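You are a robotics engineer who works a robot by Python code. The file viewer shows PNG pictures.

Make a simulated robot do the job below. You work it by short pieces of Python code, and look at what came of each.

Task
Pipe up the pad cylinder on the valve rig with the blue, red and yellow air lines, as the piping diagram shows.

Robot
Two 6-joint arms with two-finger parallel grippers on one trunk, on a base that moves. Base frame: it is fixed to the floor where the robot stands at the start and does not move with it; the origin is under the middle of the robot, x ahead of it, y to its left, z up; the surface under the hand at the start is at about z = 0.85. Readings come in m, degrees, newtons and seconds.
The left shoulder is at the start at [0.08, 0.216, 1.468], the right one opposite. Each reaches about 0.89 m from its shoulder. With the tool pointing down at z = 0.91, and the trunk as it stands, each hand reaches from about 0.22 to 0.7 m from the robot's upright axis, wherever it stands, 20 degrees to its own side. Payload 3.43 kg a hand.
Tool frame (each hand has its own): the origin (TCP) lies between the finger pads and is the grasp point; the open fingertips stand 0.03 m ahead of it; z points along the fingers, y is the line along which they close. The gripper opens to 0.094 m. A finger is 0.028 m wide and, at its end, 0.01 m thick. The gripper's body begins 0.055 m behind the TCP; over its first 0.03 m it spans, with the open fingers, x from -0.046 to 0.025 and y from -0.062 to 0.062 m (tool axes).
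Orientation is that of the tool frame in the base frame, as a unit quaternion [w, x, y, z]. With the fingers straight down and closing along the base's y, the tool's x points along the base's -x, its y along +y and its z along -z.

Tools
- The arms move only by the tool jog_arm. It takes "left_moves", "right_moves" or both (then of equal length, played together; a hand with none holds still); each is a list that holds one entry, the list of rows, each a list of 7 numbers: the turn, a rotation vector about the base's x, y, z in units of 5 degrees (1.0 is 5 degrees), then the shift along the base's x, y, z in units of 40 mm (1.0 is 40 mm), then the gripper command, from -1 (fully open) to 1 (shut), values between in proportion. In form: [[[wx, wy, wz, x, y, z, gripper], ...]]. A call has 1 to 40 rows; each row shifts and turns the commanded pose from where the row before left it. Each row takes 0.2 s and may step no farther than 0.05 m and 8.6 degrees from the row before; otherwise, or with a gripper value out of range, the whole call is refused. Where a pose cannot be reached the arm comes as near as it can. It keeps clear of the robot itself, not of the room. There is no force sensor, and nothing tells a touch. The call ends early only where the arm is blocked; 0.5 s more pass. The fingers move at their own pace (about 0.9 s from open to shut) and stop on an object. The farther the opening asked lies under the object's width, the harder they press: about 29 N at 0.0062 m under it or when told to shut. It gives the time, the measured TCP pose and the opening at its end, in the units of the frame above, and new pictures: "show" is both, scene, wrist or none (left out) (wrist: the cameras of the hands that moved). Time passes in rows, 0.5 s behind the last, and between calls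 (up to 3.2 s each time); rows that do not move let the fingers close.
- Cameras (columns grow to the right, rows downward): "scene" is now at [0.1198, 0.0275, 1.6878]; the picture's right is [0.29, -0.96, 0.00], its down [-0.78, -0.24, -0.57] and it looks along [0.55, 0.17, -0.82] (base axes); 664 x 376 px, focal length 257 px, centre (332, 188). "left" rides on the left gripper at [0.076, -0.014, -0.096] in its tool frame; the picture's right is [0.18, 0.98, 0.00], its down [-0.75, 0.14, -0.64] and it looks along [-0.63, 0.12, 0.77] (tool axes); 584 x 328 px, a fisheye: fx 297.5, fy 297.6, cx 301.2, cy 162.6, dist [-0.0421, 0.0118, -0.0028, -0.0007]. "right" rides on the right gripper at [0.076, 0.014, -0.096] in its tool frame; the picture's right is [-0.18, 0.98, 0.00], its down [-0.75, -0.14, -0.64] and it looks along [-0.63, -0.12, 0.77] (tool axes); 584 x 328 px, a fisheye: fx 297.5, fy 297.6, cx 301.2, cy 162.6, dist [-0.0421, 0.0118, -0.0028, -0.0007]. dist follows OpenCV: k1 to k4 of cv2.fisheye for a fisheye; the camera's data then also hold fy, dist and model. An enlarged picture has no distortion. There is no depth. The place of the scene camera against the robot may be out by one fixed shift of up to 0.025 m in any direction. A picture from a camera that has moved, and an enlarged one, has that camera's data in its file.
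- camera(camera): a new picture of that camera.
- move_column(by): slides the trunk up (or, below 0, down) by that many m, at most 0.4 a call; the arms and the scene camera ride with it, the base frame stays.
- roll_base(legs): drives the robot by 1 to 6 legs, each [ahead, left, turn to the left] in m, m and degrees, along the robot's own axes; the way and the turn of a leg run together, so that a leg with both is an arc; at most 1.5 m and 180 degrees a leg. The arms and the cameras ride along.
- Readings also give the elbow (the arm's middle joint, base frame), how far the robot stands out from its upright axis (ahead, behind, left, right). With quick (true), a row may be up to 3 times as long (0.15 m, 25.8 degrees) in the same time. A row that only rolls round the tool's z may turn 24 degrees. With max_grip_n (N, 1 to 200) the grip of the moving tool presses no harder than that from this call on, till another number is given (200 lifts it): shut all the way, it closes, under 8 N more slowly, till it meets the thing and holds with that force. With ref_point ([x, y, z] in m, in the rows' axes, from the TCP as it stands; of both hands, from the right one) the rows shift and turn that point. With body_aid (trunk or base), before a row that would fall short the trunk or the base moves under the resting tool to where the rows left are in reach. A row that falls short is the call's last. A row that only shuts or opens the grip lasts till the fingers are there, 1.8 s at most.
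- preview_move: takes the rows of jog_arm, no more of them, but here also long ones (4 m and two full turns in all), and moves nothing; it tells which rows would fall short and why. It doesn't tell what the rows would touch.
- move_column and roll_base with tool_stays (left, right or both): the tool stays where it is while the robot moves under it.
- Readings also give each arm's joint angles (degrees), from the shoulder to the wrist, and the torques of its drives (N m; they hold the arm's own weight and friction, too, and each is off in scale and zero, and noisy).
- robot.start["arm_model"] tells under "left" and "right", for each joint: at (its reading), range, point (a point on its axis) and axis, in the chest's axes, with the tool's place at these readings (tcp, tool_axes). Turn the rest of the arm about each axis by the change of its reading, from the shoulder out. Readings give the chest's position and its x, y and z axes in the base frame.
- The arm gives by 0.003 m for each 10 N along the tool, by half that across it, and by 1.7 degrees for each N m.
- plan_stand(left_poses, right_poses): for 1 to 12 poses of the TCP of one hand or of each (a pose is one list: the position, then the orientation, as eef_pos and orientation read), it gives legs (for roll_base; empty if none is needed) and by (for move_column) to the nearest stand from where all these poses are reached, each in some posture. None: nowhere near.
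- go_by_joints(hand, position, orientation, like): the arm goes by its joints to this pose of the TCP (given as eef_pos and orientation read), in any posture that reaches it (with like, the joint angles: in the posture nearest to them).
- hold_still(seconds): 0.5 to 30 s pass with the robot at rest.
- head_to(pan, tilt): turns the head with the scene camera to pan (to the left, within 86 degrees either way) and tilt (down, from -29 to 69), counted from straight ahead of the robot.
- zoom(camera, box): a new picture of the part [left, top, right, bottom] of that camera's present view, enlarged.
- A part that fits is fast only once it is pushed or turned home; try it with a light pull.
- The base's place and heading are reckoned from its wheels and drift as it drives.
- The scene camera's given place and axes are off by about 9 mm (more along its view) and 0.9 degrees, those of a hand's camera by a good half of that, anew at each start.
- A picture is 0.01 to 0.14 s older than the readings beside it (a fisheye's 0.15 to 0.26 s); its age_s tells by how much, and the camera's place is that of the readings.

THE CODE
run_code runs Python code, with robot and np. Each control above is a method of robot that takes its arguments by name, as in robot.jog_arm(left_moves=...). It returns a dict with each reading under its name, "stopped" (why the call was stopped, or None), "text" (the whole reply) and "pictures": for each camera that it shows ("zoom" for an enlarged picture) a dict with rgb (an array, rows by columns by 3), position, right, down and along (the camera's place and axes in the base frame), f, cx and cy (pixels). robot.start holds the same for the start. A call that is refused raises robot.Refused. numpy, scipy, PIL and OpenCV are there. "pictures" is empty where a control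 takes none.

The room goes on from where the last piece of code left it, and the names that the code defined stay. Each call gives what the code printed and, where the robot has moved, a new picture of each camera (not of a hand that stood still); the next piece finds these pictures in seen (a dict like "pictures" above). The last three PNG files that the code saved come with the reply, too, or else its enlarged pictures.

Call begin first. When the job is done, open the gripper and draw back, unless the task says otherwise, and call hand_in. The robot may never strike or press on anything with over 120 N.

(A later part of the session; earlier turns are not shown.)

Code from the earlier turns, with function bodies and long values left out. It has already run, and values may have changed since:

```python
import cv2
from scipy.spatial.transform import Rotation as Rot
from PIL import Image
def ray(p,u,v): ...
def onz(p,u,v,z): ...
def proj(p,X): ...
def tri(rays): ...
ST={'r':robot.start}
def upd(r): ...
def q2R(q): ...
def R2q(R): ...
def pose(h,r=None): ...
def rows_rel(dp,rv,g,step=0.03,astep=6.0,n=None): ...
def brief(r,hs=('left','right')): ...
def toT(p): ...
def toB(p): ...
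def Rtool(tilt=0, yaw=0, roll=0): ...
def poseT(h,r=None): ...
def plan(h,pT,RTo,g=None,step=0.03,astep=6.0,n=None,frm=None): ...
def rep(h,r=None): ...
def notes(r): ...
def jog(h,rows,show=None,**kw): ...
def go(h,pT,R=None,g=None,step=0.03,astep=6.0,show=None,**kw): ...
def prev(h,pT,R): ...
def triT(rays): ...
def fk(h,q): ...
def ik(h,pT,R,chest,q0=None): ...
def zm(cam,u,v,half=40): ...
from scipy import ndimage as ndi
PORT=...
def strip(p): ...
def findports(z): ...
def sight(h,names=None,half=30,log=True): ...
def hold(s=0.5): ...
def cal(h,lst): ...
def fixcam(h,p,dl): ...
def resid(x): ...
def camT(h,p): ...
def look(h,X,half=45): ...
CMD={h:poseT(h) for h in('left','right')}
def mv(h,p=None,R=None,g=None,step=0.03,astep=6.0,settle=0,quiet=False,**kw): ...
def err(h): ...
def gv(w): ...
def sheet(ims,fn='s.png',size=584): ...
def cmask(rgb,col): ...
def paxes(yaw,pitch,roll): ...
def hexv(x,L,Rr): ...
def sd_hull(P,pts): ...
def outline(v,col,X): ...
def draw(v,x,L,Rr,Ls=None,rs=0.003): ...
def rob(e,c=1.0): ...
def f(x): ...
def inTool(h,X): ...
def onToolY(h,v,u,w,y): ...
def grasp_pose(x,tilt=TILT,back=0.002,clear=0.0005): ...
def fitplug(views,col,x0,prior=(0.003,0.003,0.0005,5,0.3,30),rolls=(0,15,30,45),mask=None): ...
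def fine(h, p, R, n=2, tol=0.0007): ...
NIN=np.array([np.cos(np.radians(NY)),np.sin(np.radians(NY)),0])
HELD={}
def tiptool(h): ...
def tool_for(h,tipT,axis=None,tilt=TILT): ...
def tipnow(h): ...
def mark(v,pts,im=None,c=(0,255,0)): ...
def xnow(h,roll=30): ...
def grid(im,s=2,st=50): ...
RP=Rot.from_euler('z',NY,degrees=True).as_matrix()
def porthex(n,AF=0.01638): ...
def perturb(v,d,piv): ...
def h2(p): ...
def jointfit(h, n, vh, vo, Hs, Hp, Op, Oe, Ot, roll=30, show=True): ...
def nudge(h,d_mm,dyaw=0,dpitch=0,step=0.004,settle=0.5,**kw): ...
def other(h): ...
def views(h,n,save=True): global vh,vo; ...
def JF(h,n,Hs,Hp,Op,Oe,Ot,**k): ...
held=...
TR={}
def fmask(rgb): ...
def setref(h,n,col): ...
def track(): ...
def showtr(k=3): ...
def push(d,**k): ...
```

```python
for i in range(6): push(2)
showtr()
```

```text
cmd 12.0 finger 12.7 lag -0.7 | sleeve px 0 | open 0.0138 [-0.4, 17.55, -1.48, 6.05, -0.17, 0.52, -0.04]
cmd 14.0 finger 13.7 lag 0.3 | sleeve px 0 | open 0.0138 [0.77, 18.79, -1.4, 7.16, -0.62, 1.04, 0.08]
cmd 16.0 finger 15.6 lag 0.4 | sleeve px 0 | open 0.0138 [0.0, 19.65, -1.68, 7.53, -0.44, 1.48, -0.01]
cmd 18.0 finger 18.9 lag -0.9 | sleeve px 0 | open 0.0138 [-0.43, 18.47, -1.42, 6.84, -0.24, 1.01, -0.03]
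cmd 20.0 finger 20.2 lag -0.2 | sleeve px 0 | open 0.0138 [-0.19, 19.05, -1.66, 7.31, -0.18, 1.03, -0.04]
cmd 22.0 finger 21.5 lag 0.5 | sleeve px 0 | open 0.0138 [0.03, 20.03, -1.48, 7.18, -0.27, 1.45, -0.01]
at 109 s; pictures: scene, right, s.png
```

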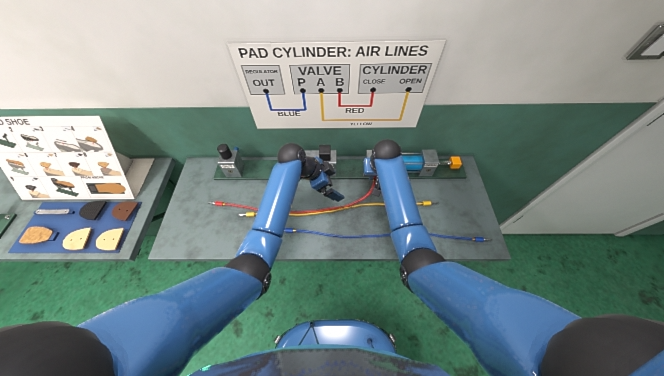

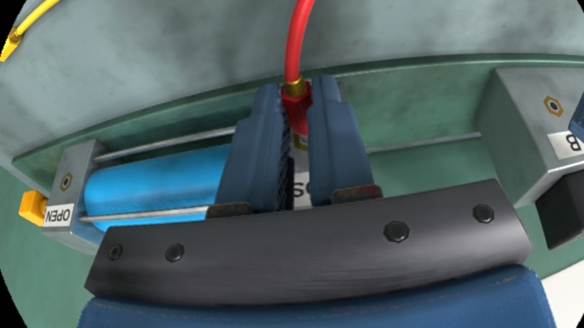

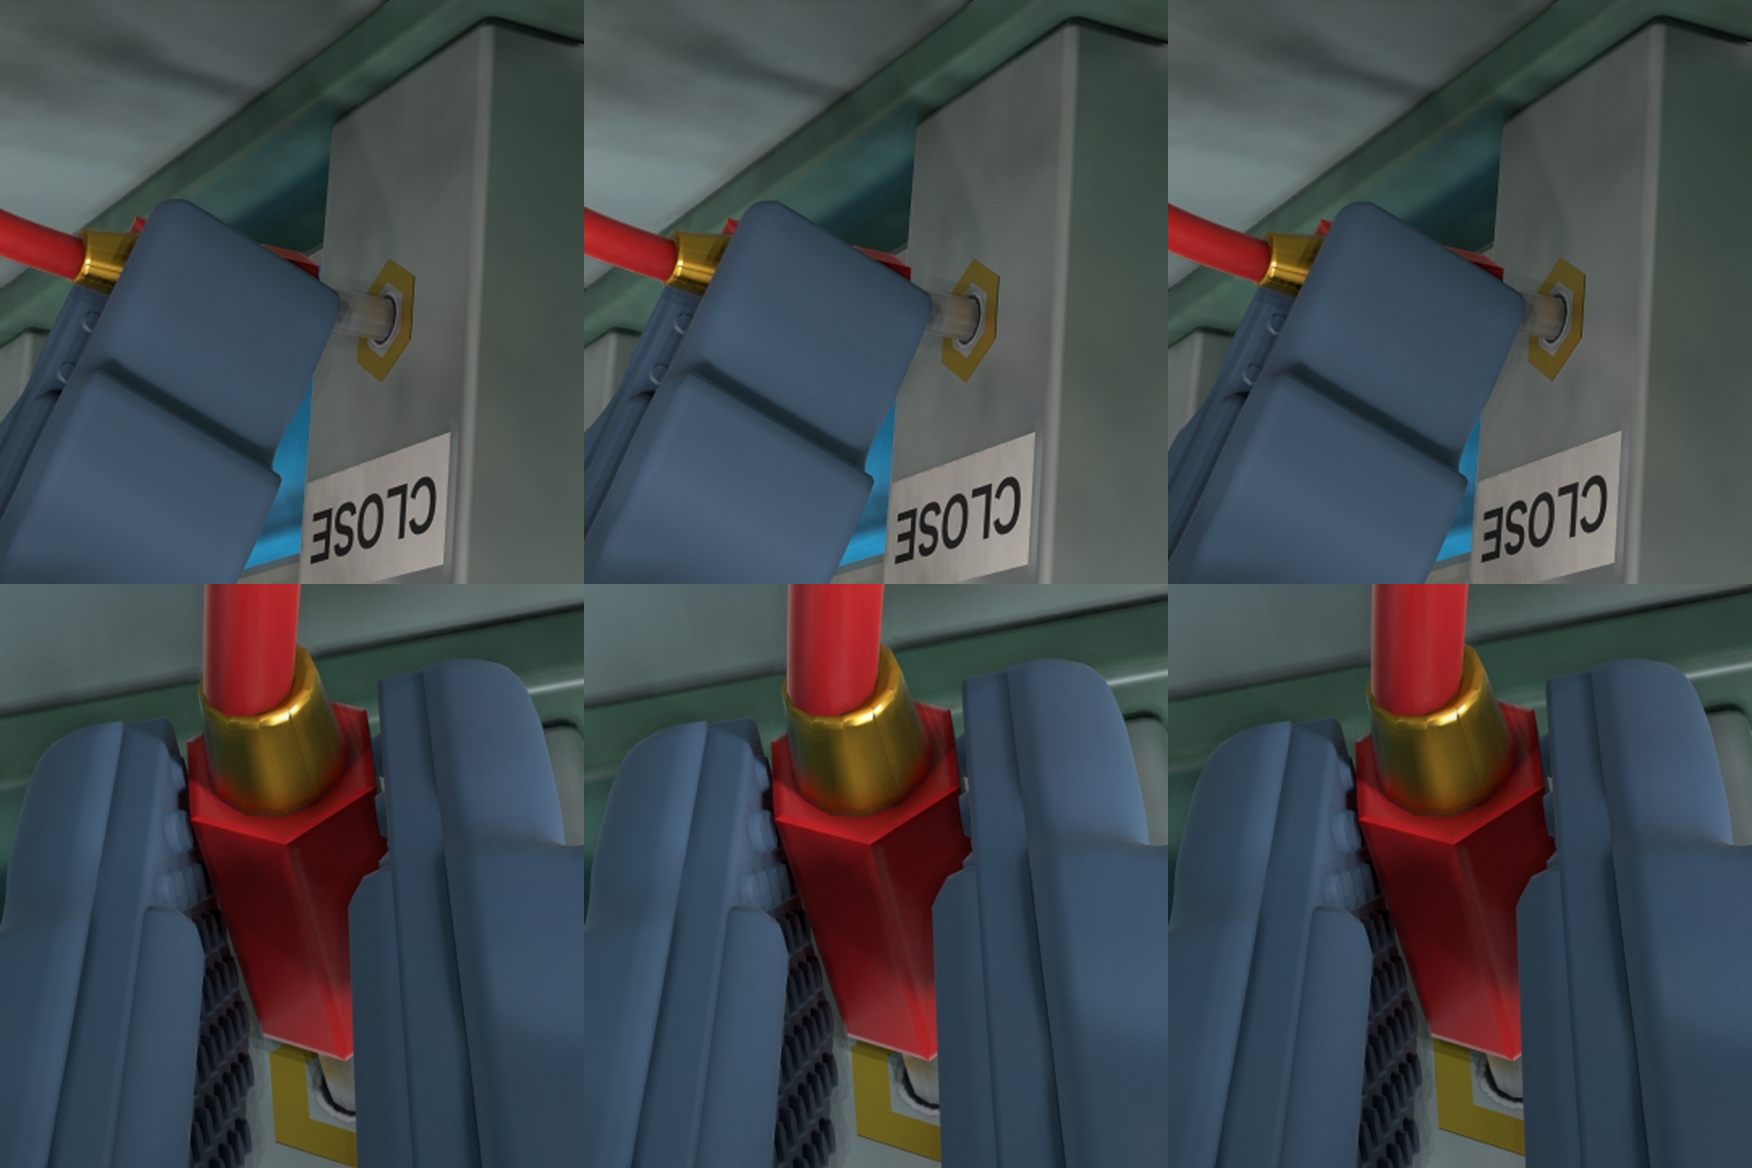

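```python
for i in range(7):
    push(1.5)
    if ST['r']['right_joint torques'][5]>3.6: break
showtr()
```

```text
cmd 23.5 finger 22.4 lag 1.1 | sleeve px 0 | open 0.0138 [-0.8, 21.05, -1.5, 7.6, 0.01, 1.76, -0.07]
cmd 25.0 finger 22.8 lag 2.2 | sleeve px 0 | open 0.0138 [-0.11, 22.0, -1.72, 8.32, -0.29, 2.21, 0.01]
cmd 26.5 finger 23.7 lag 2.8 | sleeve px 0 | open 0.0138 [0.14, 22.0, -1.66, 8.03, -0.44, 2.41, -0.03]
cmd 28.0 finger 24.5 lag 3.5 | sleeve px 0 | open 0.0138 [0.34, 23.57, -1.49, 8.05, -0.52, 2.85, 0.02]
cmd 29.5 finger 26.9 lag 2.6 | sleeve px 1 | open 0.0138 [0.82, 22.33, -1.37, 8.41, -0.77, 2.33, 0.07]
cmd 31.0 finger 28.0 lag 3.0 | sleeve px 2 | open 0.0138 [1.22, 23.06, -1.47, 8.32, -0.84, 2.42, 0.0]
cmd 32.5 finger 29.5 lag 3.0 | sleeve px 1 | open 0.0138 [0.29, 22.6, -1.53, 7.9, -0.55, 2.4, -0.05]
at 116 s; pictures: scene, right, s.png
```

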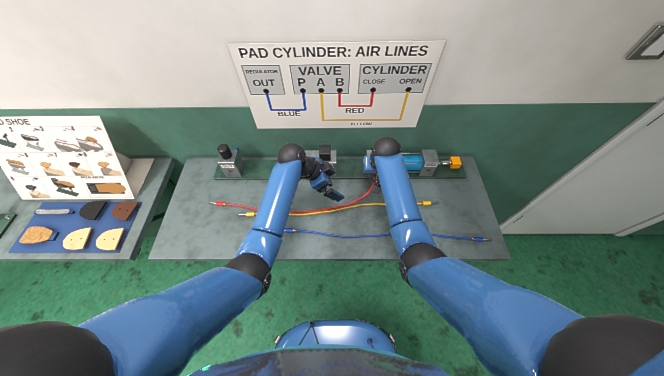

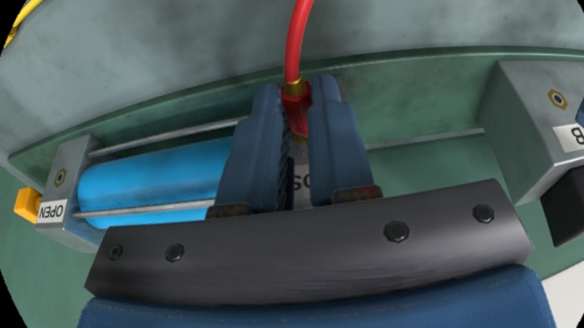

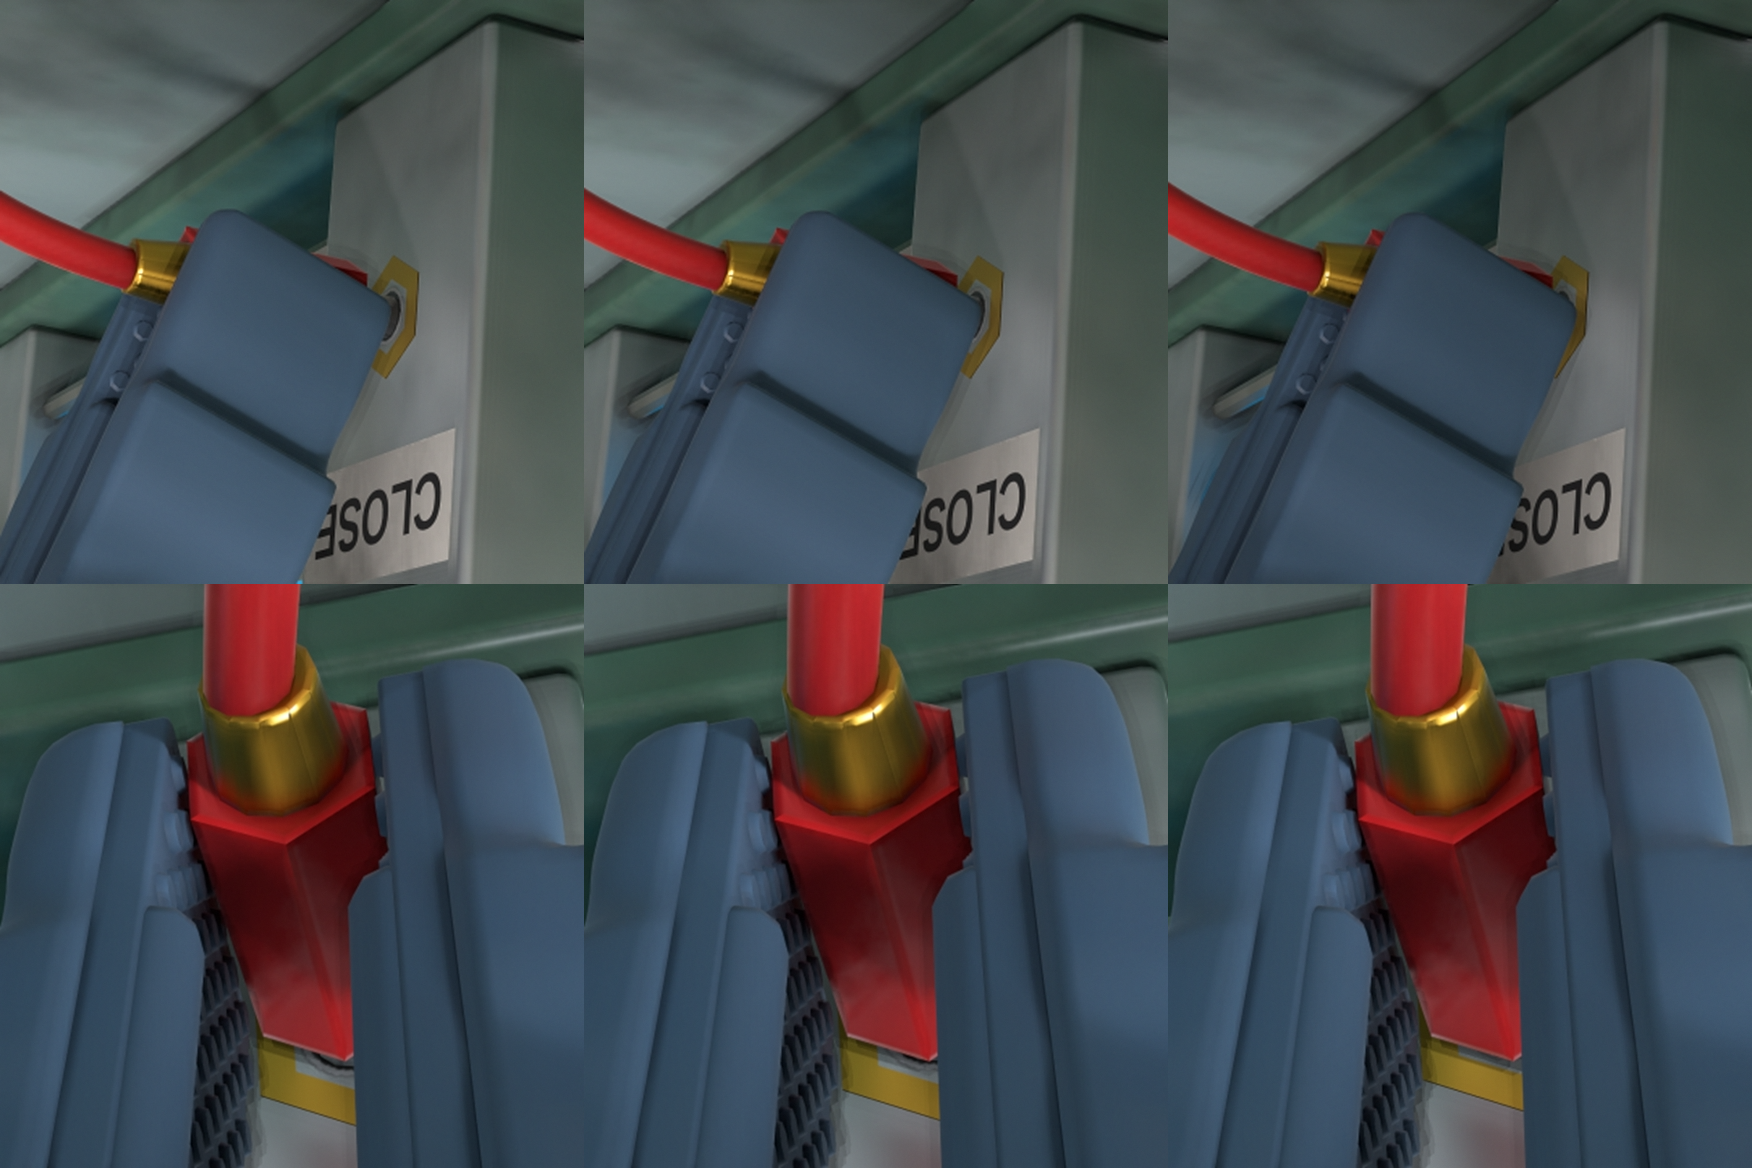

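```python
for i in range(6):
    push(1.5)
    if ST['r']['right_joint torques'][5]>4.2: break
showtr()
```

```text
cmd 34.0 finger 30.7 lag 3.3 | sleeve px 2 | open 0.0138 [1.13, 22.25, -1.42, 7.58, -0.83, 2.24, 0.08]
cmd 35.5 finger 32.2 lag 3.3 | sleeve px 1 | open 0.0138 [0.24, 23.57, -1.11, 8.44, -0.6, 2.53, 0.01]
cmd 37.0 finger 33.7 lag 3.3 | sleeve px 24 | open 0.0138 [0.37, 24.53, -1.31, 8.66, -0.51, 2.69, 0.01]
cmd 38.5 finger 35.0 lag 3.5 | sleeve px 19 | open 0.0138 [0.14, 25.1, -1.56, 8.49, -0.55, 3.16, 0.0]
cmd 40.0 finger 35.2 lag 4.8 | sleeve px 19 | open 0.0138 [0.55, 25.93, -1.72, 8.47, -0.6, 3.42, -0.04]
cmd 41.5 finger 35.5 lag 6.0 | sleeve px 19 | open 0.0138 [0.8, 27.09, -1.3, 8.88, -0.66, 3.82, 0.01]
at 121 s; pictures: scene, right, s.png
```

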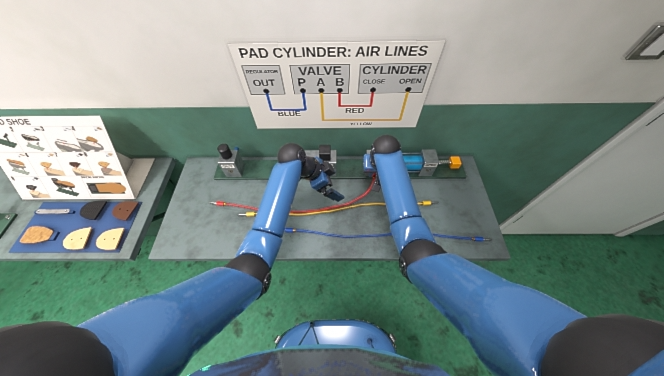

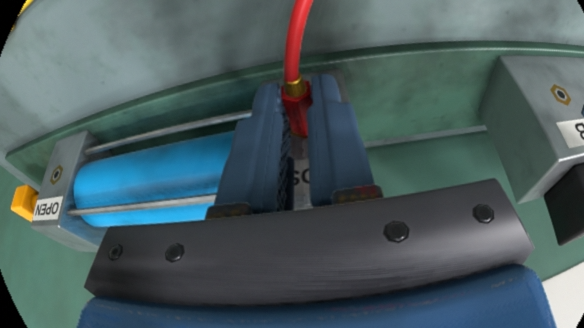

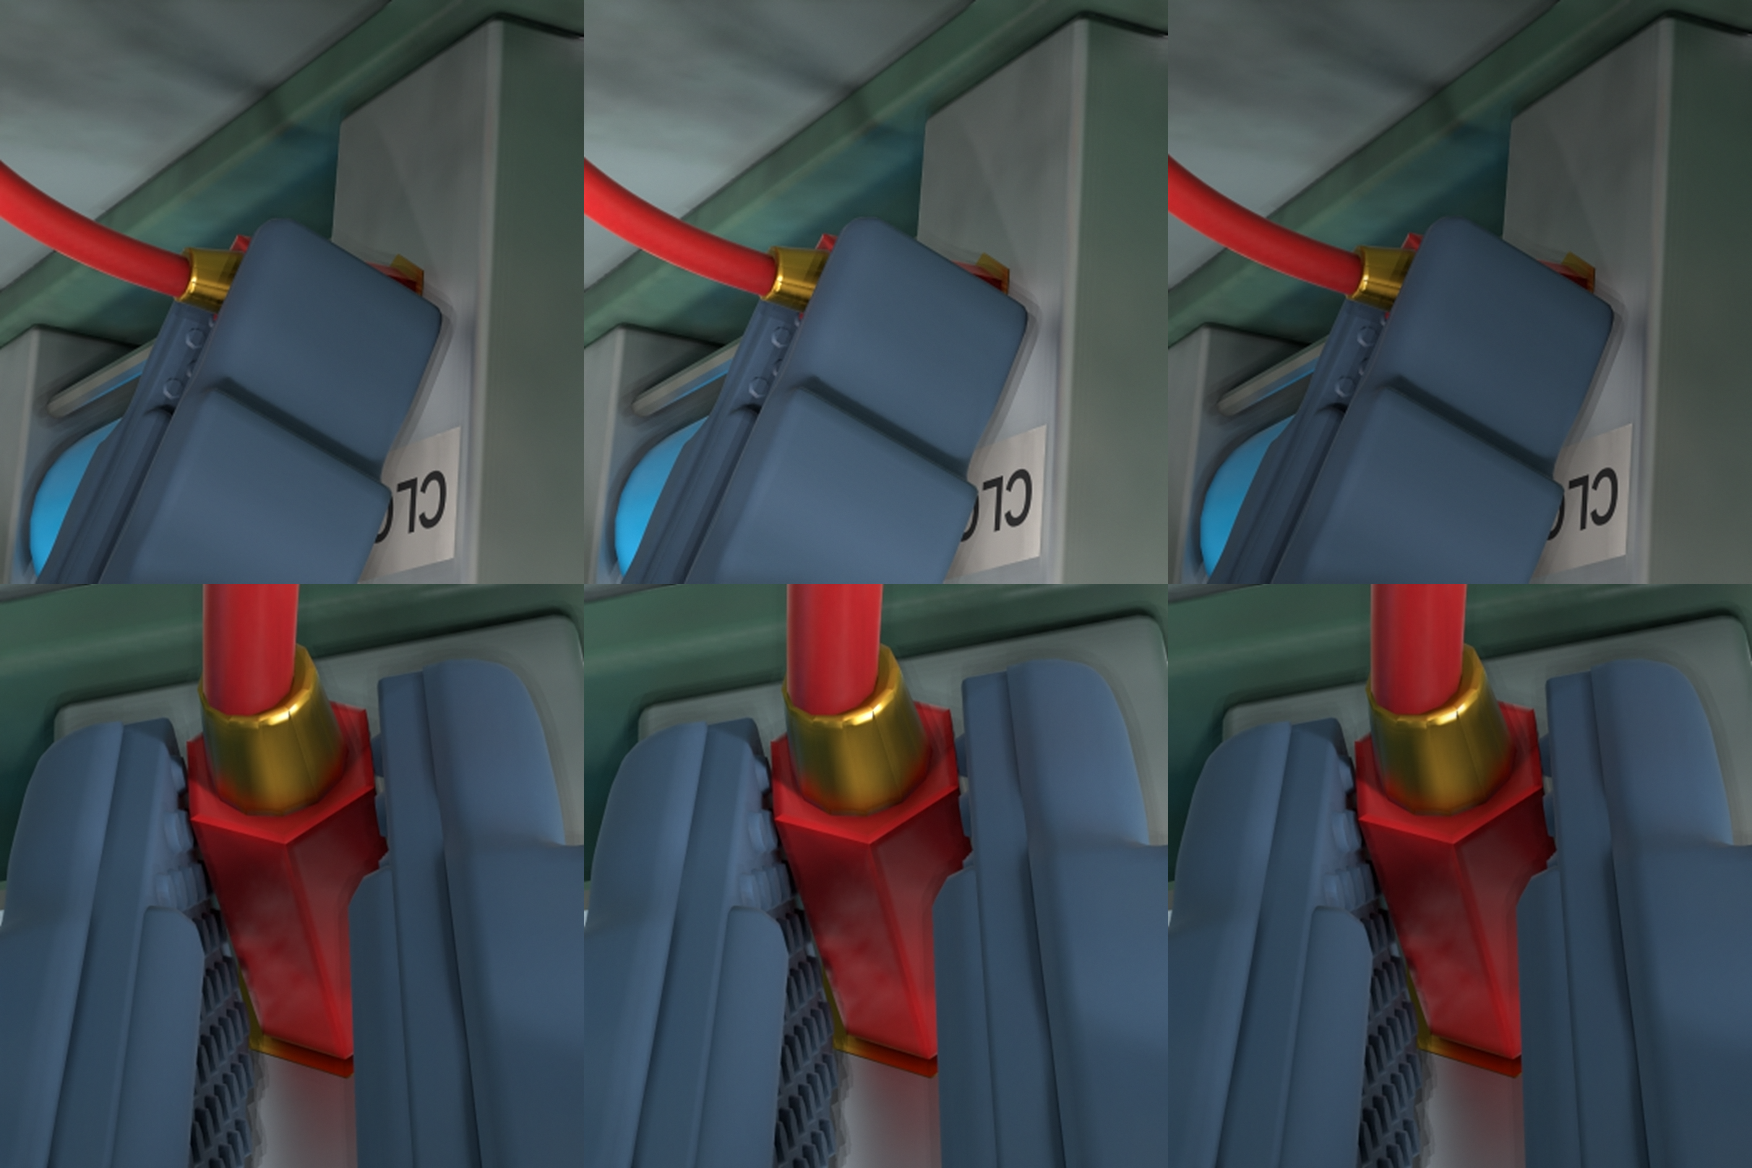

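```python
push(2);push(1.5)
push(-6);push(-4);push(-2);push(-2);push(-1.5)
showtr()
```

```text
cmd 43.5 finger 36.0 lag 7.5 | sleeve px 19 | open 0.0138 [0.65, 28.74, -1.31, 9.47, -0.73, 4.54, -0.04]
cmd 45.0 finger 36.3 lag 8.7 | sleeve px 19 | open 0.0138 [0.83, 31.43, -1.24, 10.61, -0.91, 5.35, -0.02]
cmd 39.0 finger 34.8 lag 4.2 | sleeve px 20 | open 0.0138 [1.8, 25.09, -1.31, 9.08, -1.15, 3.38, -0.02]
cmd 35.0 finger 33.9 lag 1.1 | sleeve px 22 | open 0.0138 [1.11, 22.39, -1.05, 7.34, -0.91, 1.88, 0.02]
cmd 33.0 finger 33.4 lag -0.4 | sleeve px 22 | open 0.0138 [0.91, 19.74, -1.69, 7.54, -0.84, 1.12, 0.07]
cmd 31.0 finger 33.0 lag -2.0 | sleeve px 25 | open 0.0138 [-0.54, 15.82, -1.44, 5.98, -0.15, -0.19, -0.05]
cmd 29.5 finger 32.6 lag -3.1 | sleeve px 25 | open 0.0138 [-0.76, 15.94, -1.31, 6.47, -0.05, -0.48, -0.04]
at 129 s; pictures: scene, left, s.png
```

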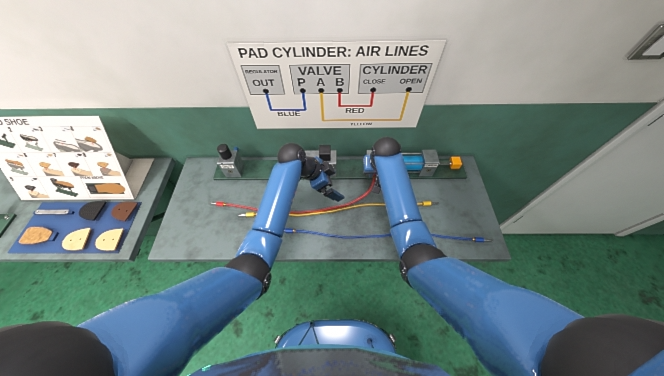

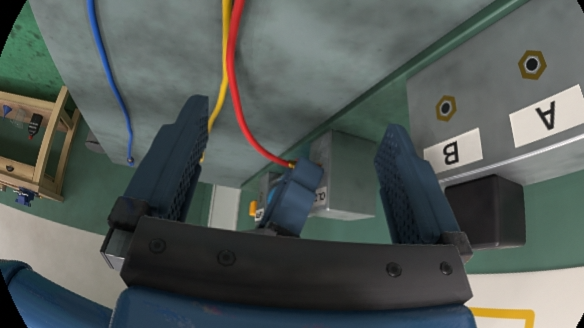

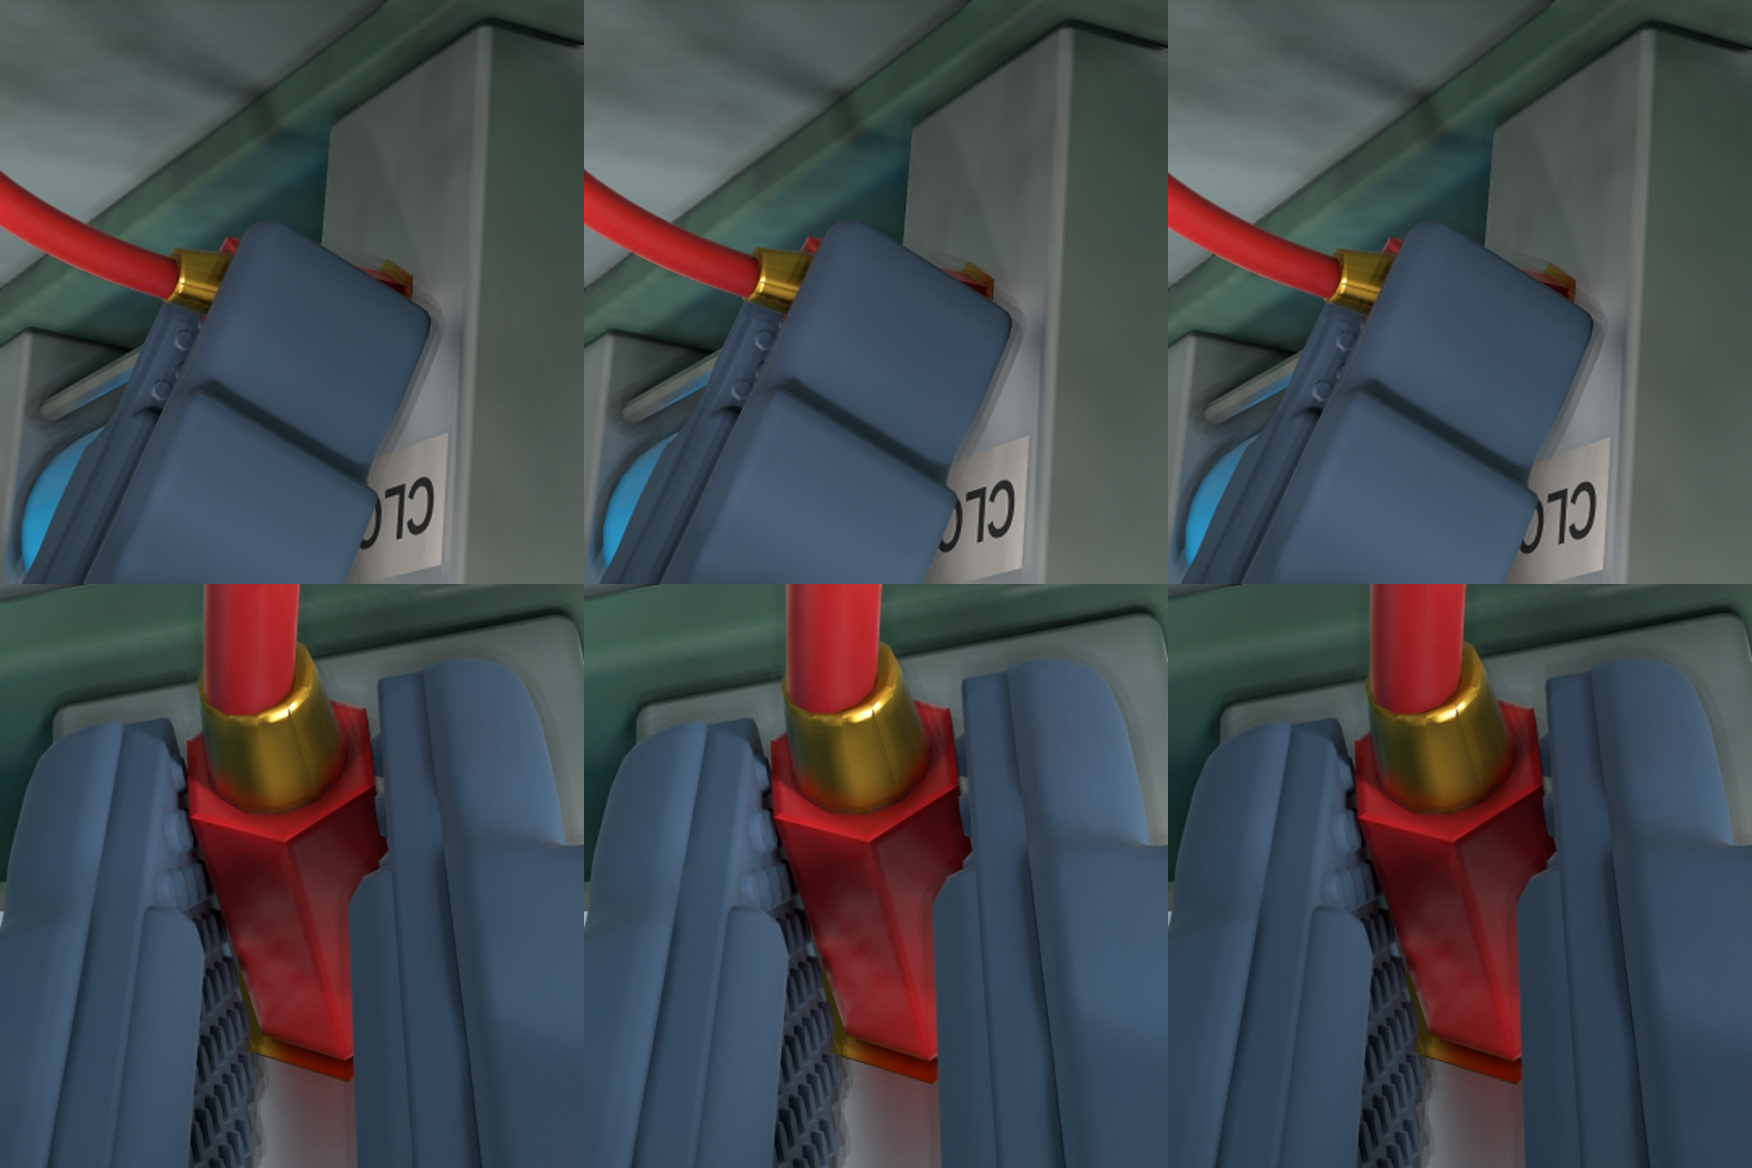

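```python
push(-2);push(-2);push(-1)
showtr()
```

```text
cmd 27.5 finger 32.1 lag -4.6 | sleeve px 26 | open 0.0138 [-1.22, 14.09, -1.43, 6.27, -0.02, -1.15, -0.02]
cmd 25.5 finger 30.4 lag -4.9 | sleeve px 2 | open 0.0138 [-0.67, 13.28, -1.56, 6.13, 0.05, -1.5, 0.0]
cmd 24.5 finger 29.6 lag -5.1 | sleeve px 2 | open 0.0138 [-1.29, 12.67, -1.55, 5.8, 0.02, -1.51, 0.06]
at 132 s; pictures: scene, s.png
```

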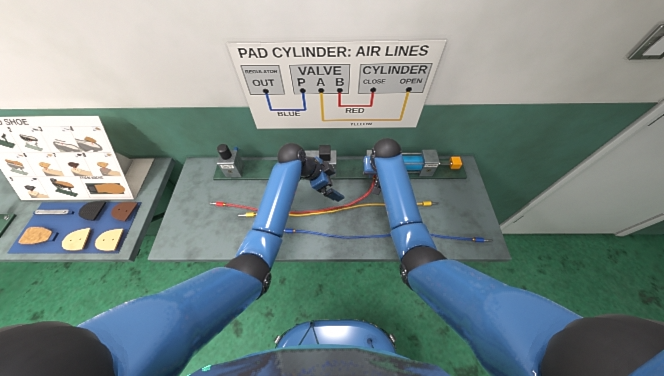

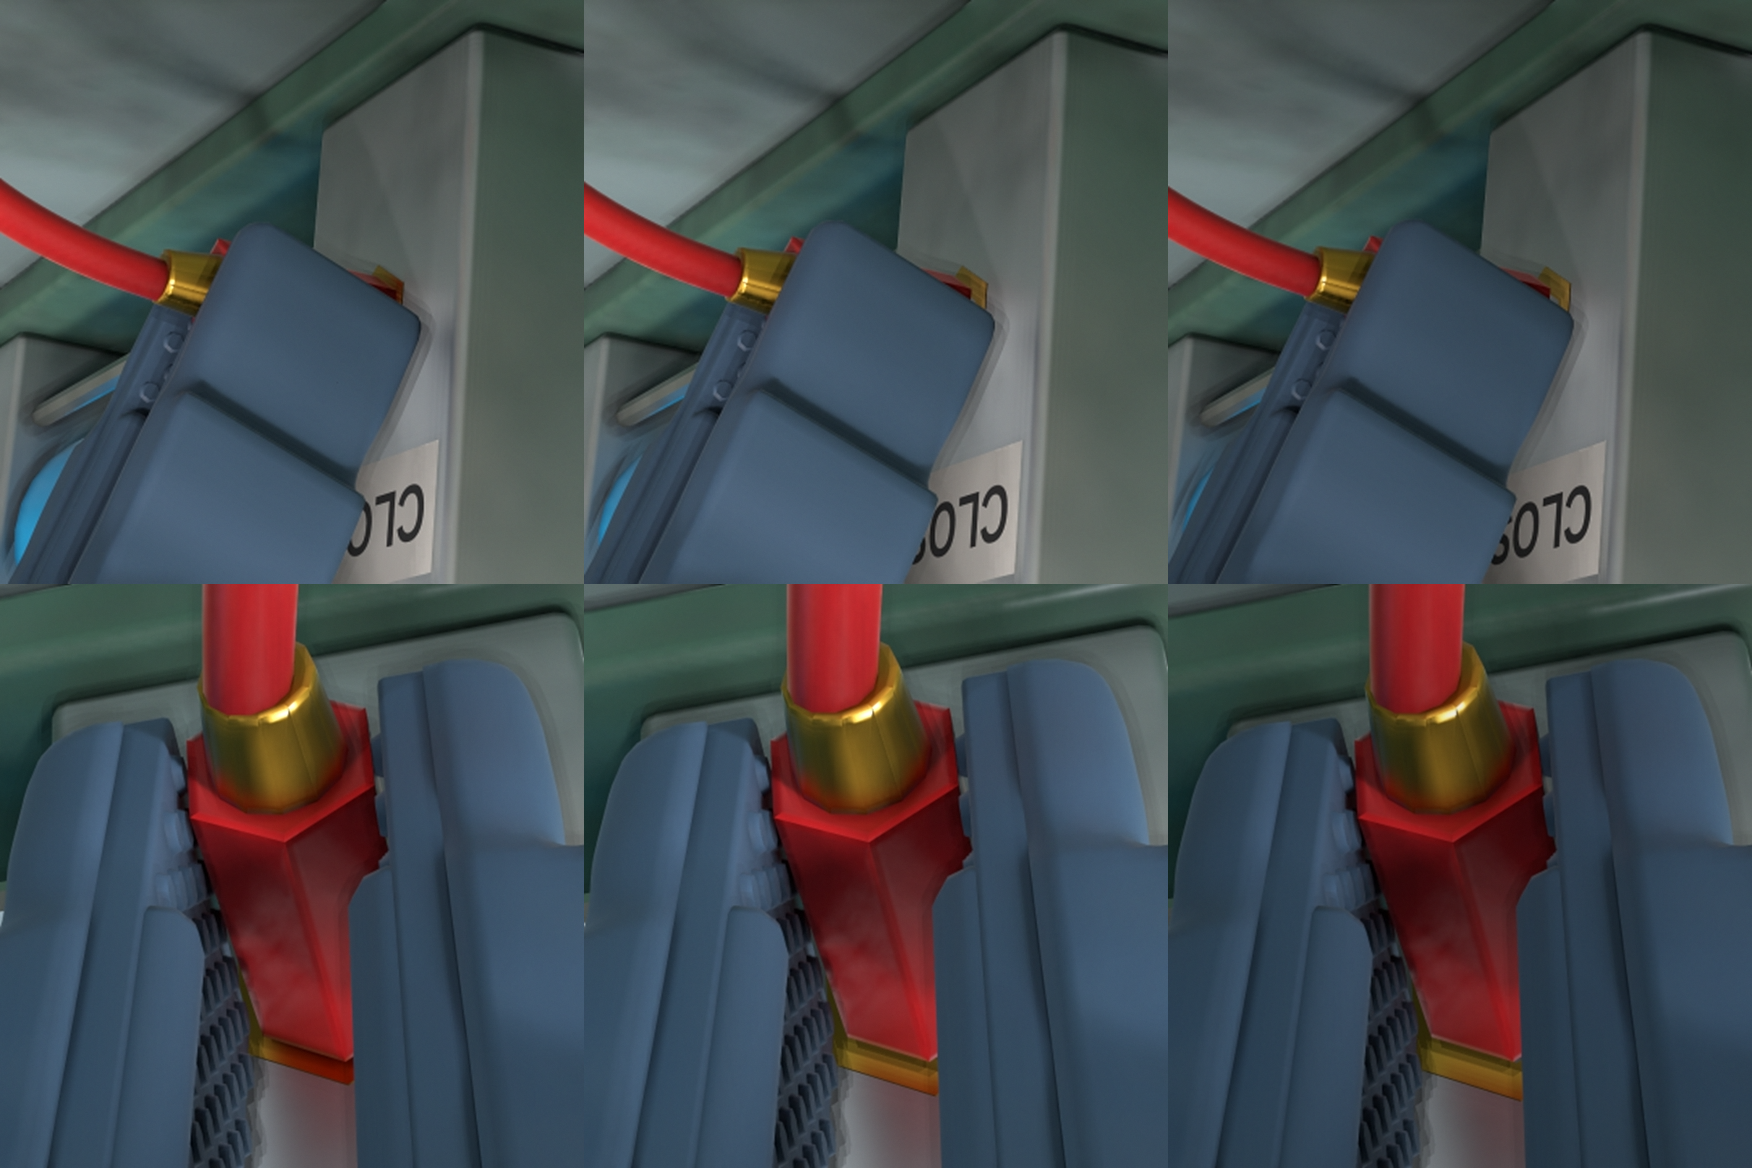

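```python
push(-1.5);push(-1.5);push(-1.0)
showtr()
```

```text
cmd 23.0 finger 27.5 lag -4.5 | sleeve px 2 | open 0.0138 [-0.85, 13.09, -1.54, 6.32, 0.0, -1.51, 0.05]
cmd 21.5 finger 26.3 lag -4.8 | sleeve px 3 | open 0.0138 [-0.77, 12.82, -1.56, 5.79, 0.04, -1.47, 0.01]
cmd 20.5 finger 25.0 lag -4.5 | sleeve px 1 | open 0.0138 [-0.79, 13.02, -1.46, 5.6, 0.09, -1.47, 0.06]
at 135 s; pictures: scene, right, s.png
```

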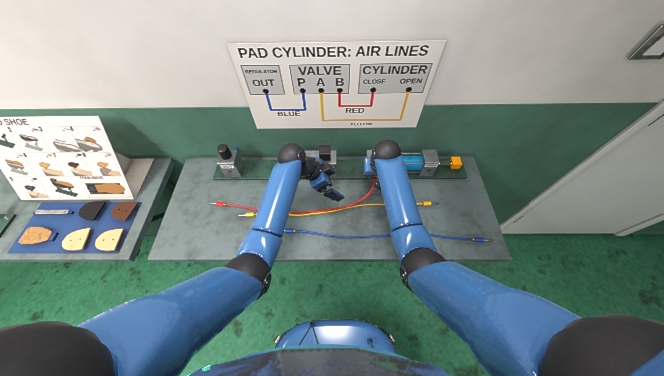

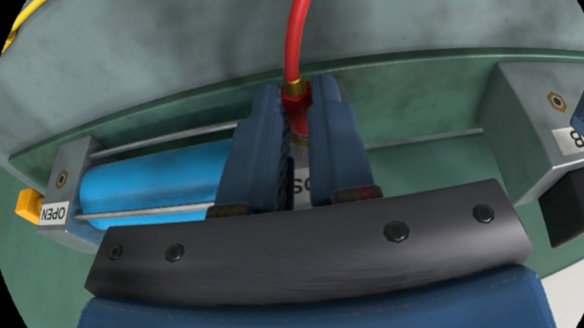

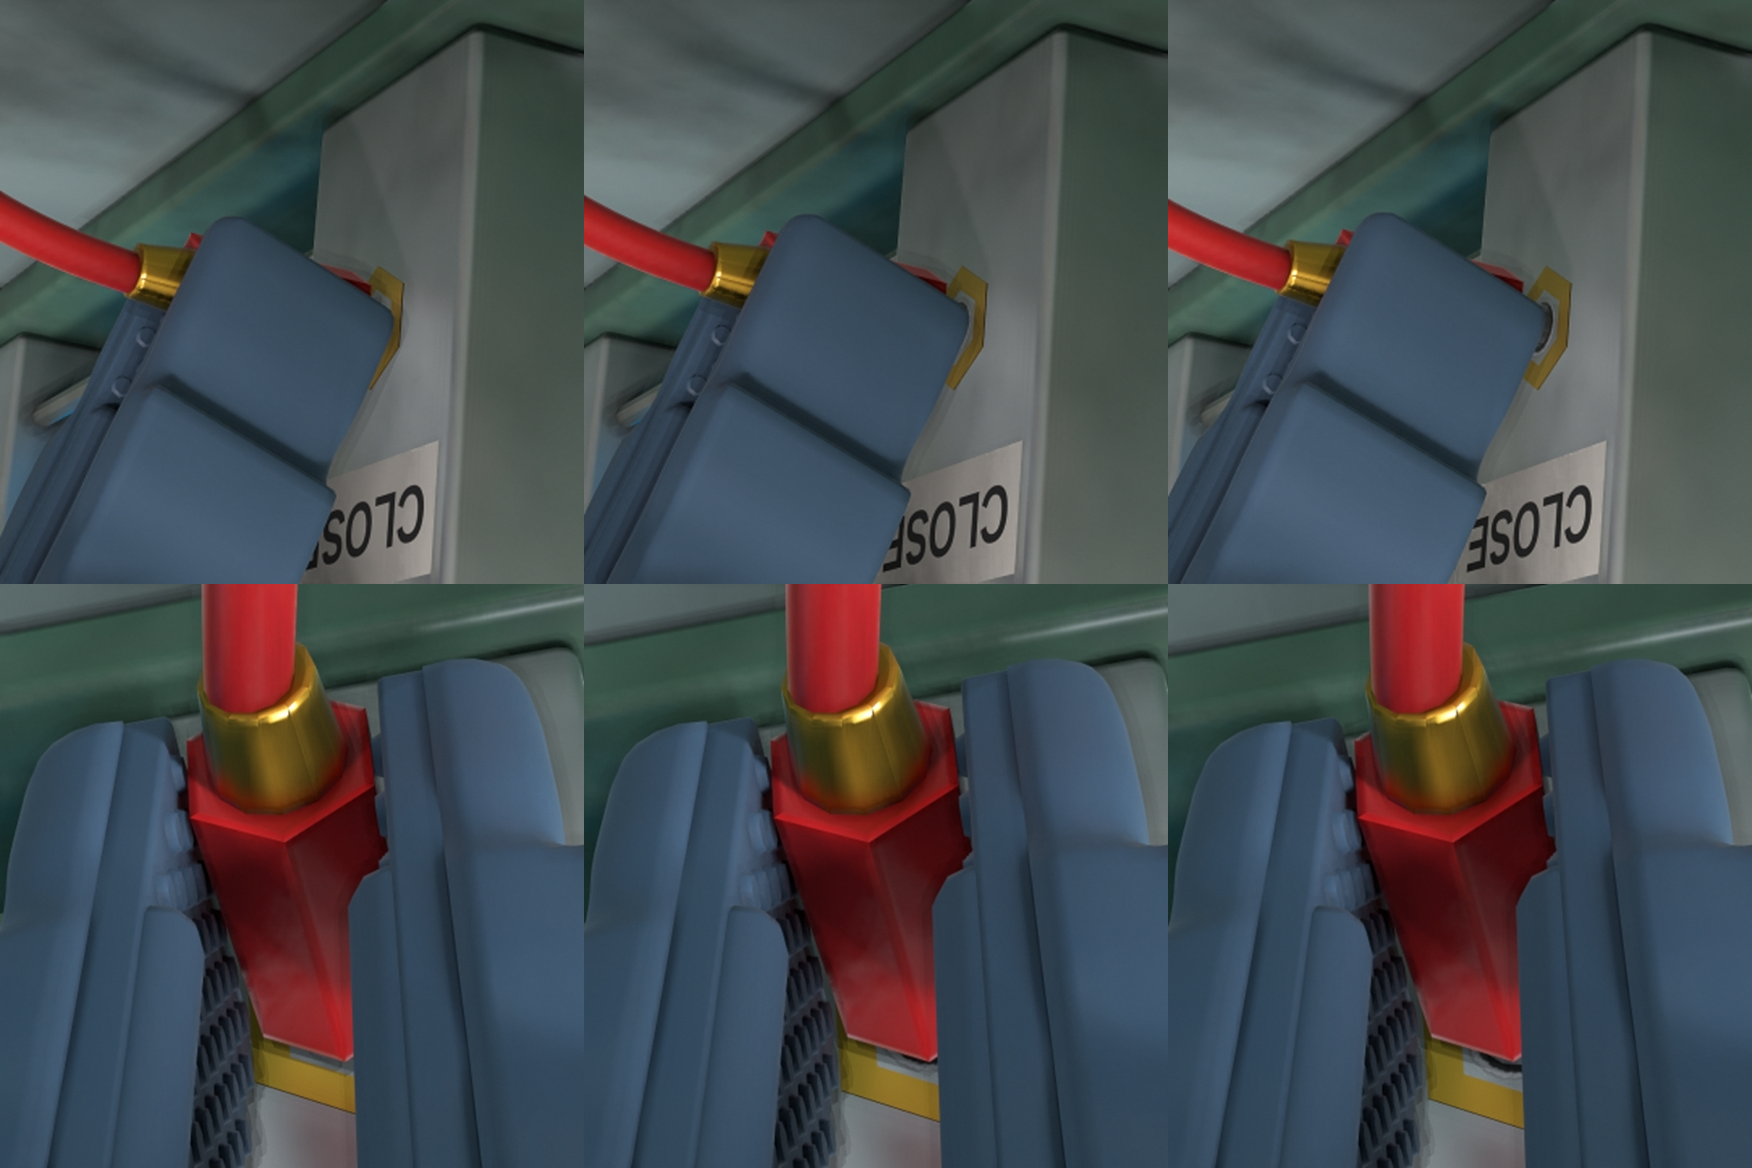

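```python
push(10);push(6);push(3);push(-6)
mv('right',g=gv(0.026),settle=0.3,quiet=True);track()
nudge('right',[-4.5,0,0],quiet=True);track()
mv('right',g=1.0,settle=0.3,quiet=True);track()
showtr()
```

```text
cmd 30.5 finger 27.8 lag 2.7 | sleeve px 1 | open 0.0138 [-0.05, 22.9, -0.97, 8.21, -0.45, 2.3, -0.02]
cmd 36.5 finger 34.4 lag 2.1 | sleeve px 25 | open 0.0138 [-0.58, 22.91, -1.42, 7.97, -0.03, 2.44, -0.02]
cmd 39.5 finger 35.3 lag 4.2 | sleeve px 21 | open 0.0138 [0.5, 25.63, -1.46, 8.23, -0.52, 3.28, -0.07]
cmd 33.5 finger 33.5 lag -0.0 | sleeve px 23 | open 0.0138 [-0.19, 19.14, -1.39, 6.74, -0.28, 1.03, -0.05]
Traceback (most recent call last):
  File "code33", line 3, in <module>
    mv('right',g=gv(0.026),settle=0.3,quiet=True);track()
    ~~^^^^^^^^^^^^^^^^^^^^^^^^^^^^^^^^^^^^^^^^^^^
  File "code13", line 20, in mv
    if settle: hold(settle)
               ~~~~^^^^^^^^
  File "code11", line 3, in hold
    r=upd(robot.hold_still(seconds=s));return r
          ~~~~~~~~~~~~~~~~^^^^^^^^^^^
Refused: 0.3 is not a number from 0.5 to 30
at 141 s; pictures: scene, right, 434_zoom.png, 437_zoom.png, 438_zoom.png
```

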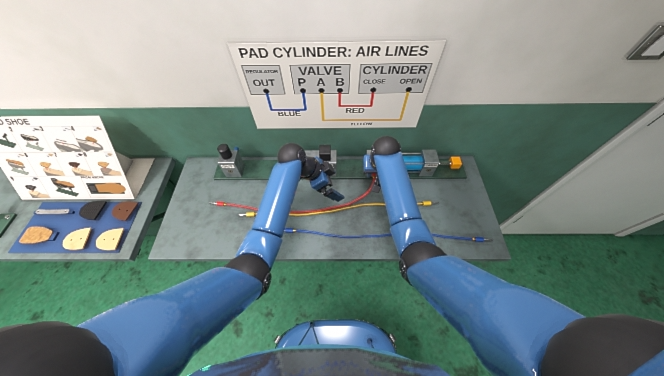

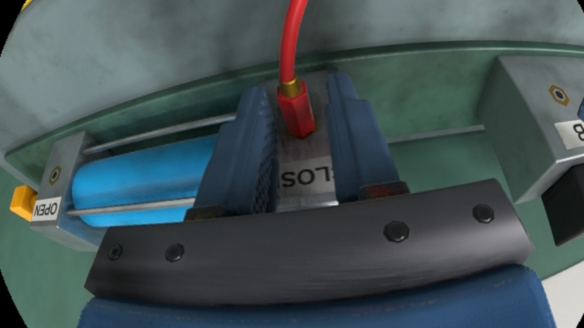

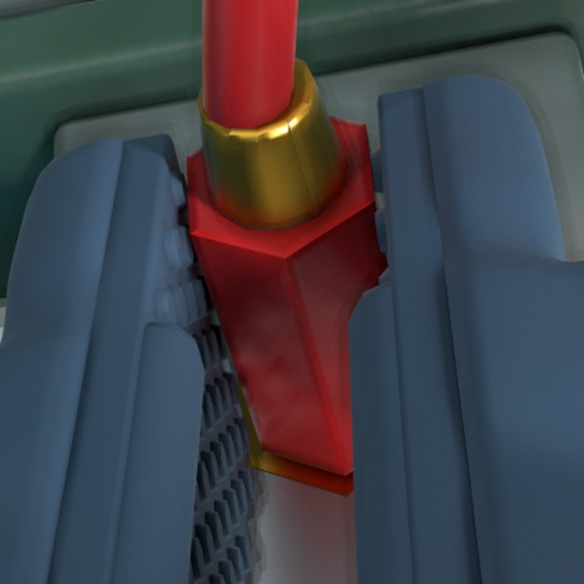

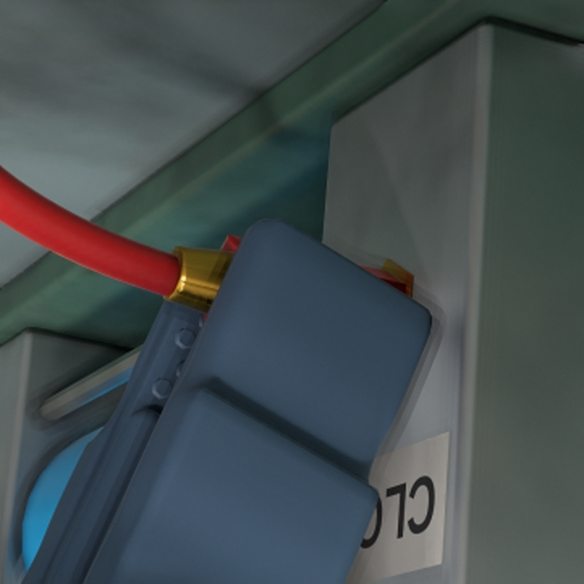

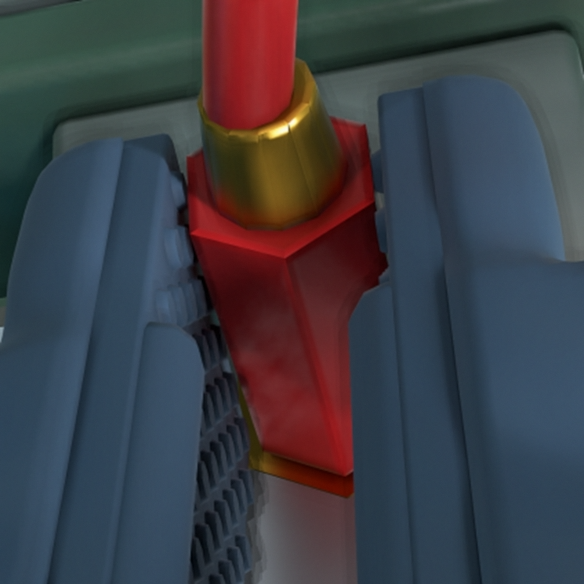

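```python
def hold(s=0.5):
    return upd(robot.hold_still(seconds=max(0.5,s)))
nudge('right',[-6.5,0,-1.0],quiet=True);track()
mv('right',g=1.0,settle=0.5,quiet=True);track()
push(5);push(4);push(3);push(2)
I=TR['ims'];TR['ims']=[I[-6],I[-5],I[-1]];showtr()
```

```text
cmd 27.0 finger 30.1 lag -3.1 | sleeve px 69 | open 0.0256 [-0.35, 17.43, -1.69, 6.52, -0.15, 0.38, 0.03]
cmd 27.0 finger 27.4 lag -0.4 | sleeve px 67 | open 0.0134 [0.06, 17.42, -1.33, 6.58, -0.24, 0.43, 0.03]
cmd 32.0 finger 29.2 lag 2.8 | sleeve px 66 | open 0.0134 [-0.28, 22.95, -1.63, 7.26, -0.4, 2.38, 0.01]
cmd 36.0 finger 30.0 lag 6.0 | sleeve px 67 | open 0.0134 [0.36, 26.48, -1.63, 8.65, -0.66, 3.97, 0.03]
cmd 39.0 finger 30.8 lag 8.2 | sleeve px 69 | open 0.0134 [1.05, 29.36, -1.45, 10.01, -0.76, 5.34, -0.01]
cmd 41.0 finger 31.0 lag 10.0 | sleeve px 70 | open 0.0134 [1.2, 30.6, -1.61, 10.19, -0.88, 5.82, 0.02]
at 148 s; pictures: scene, right, s.png
```

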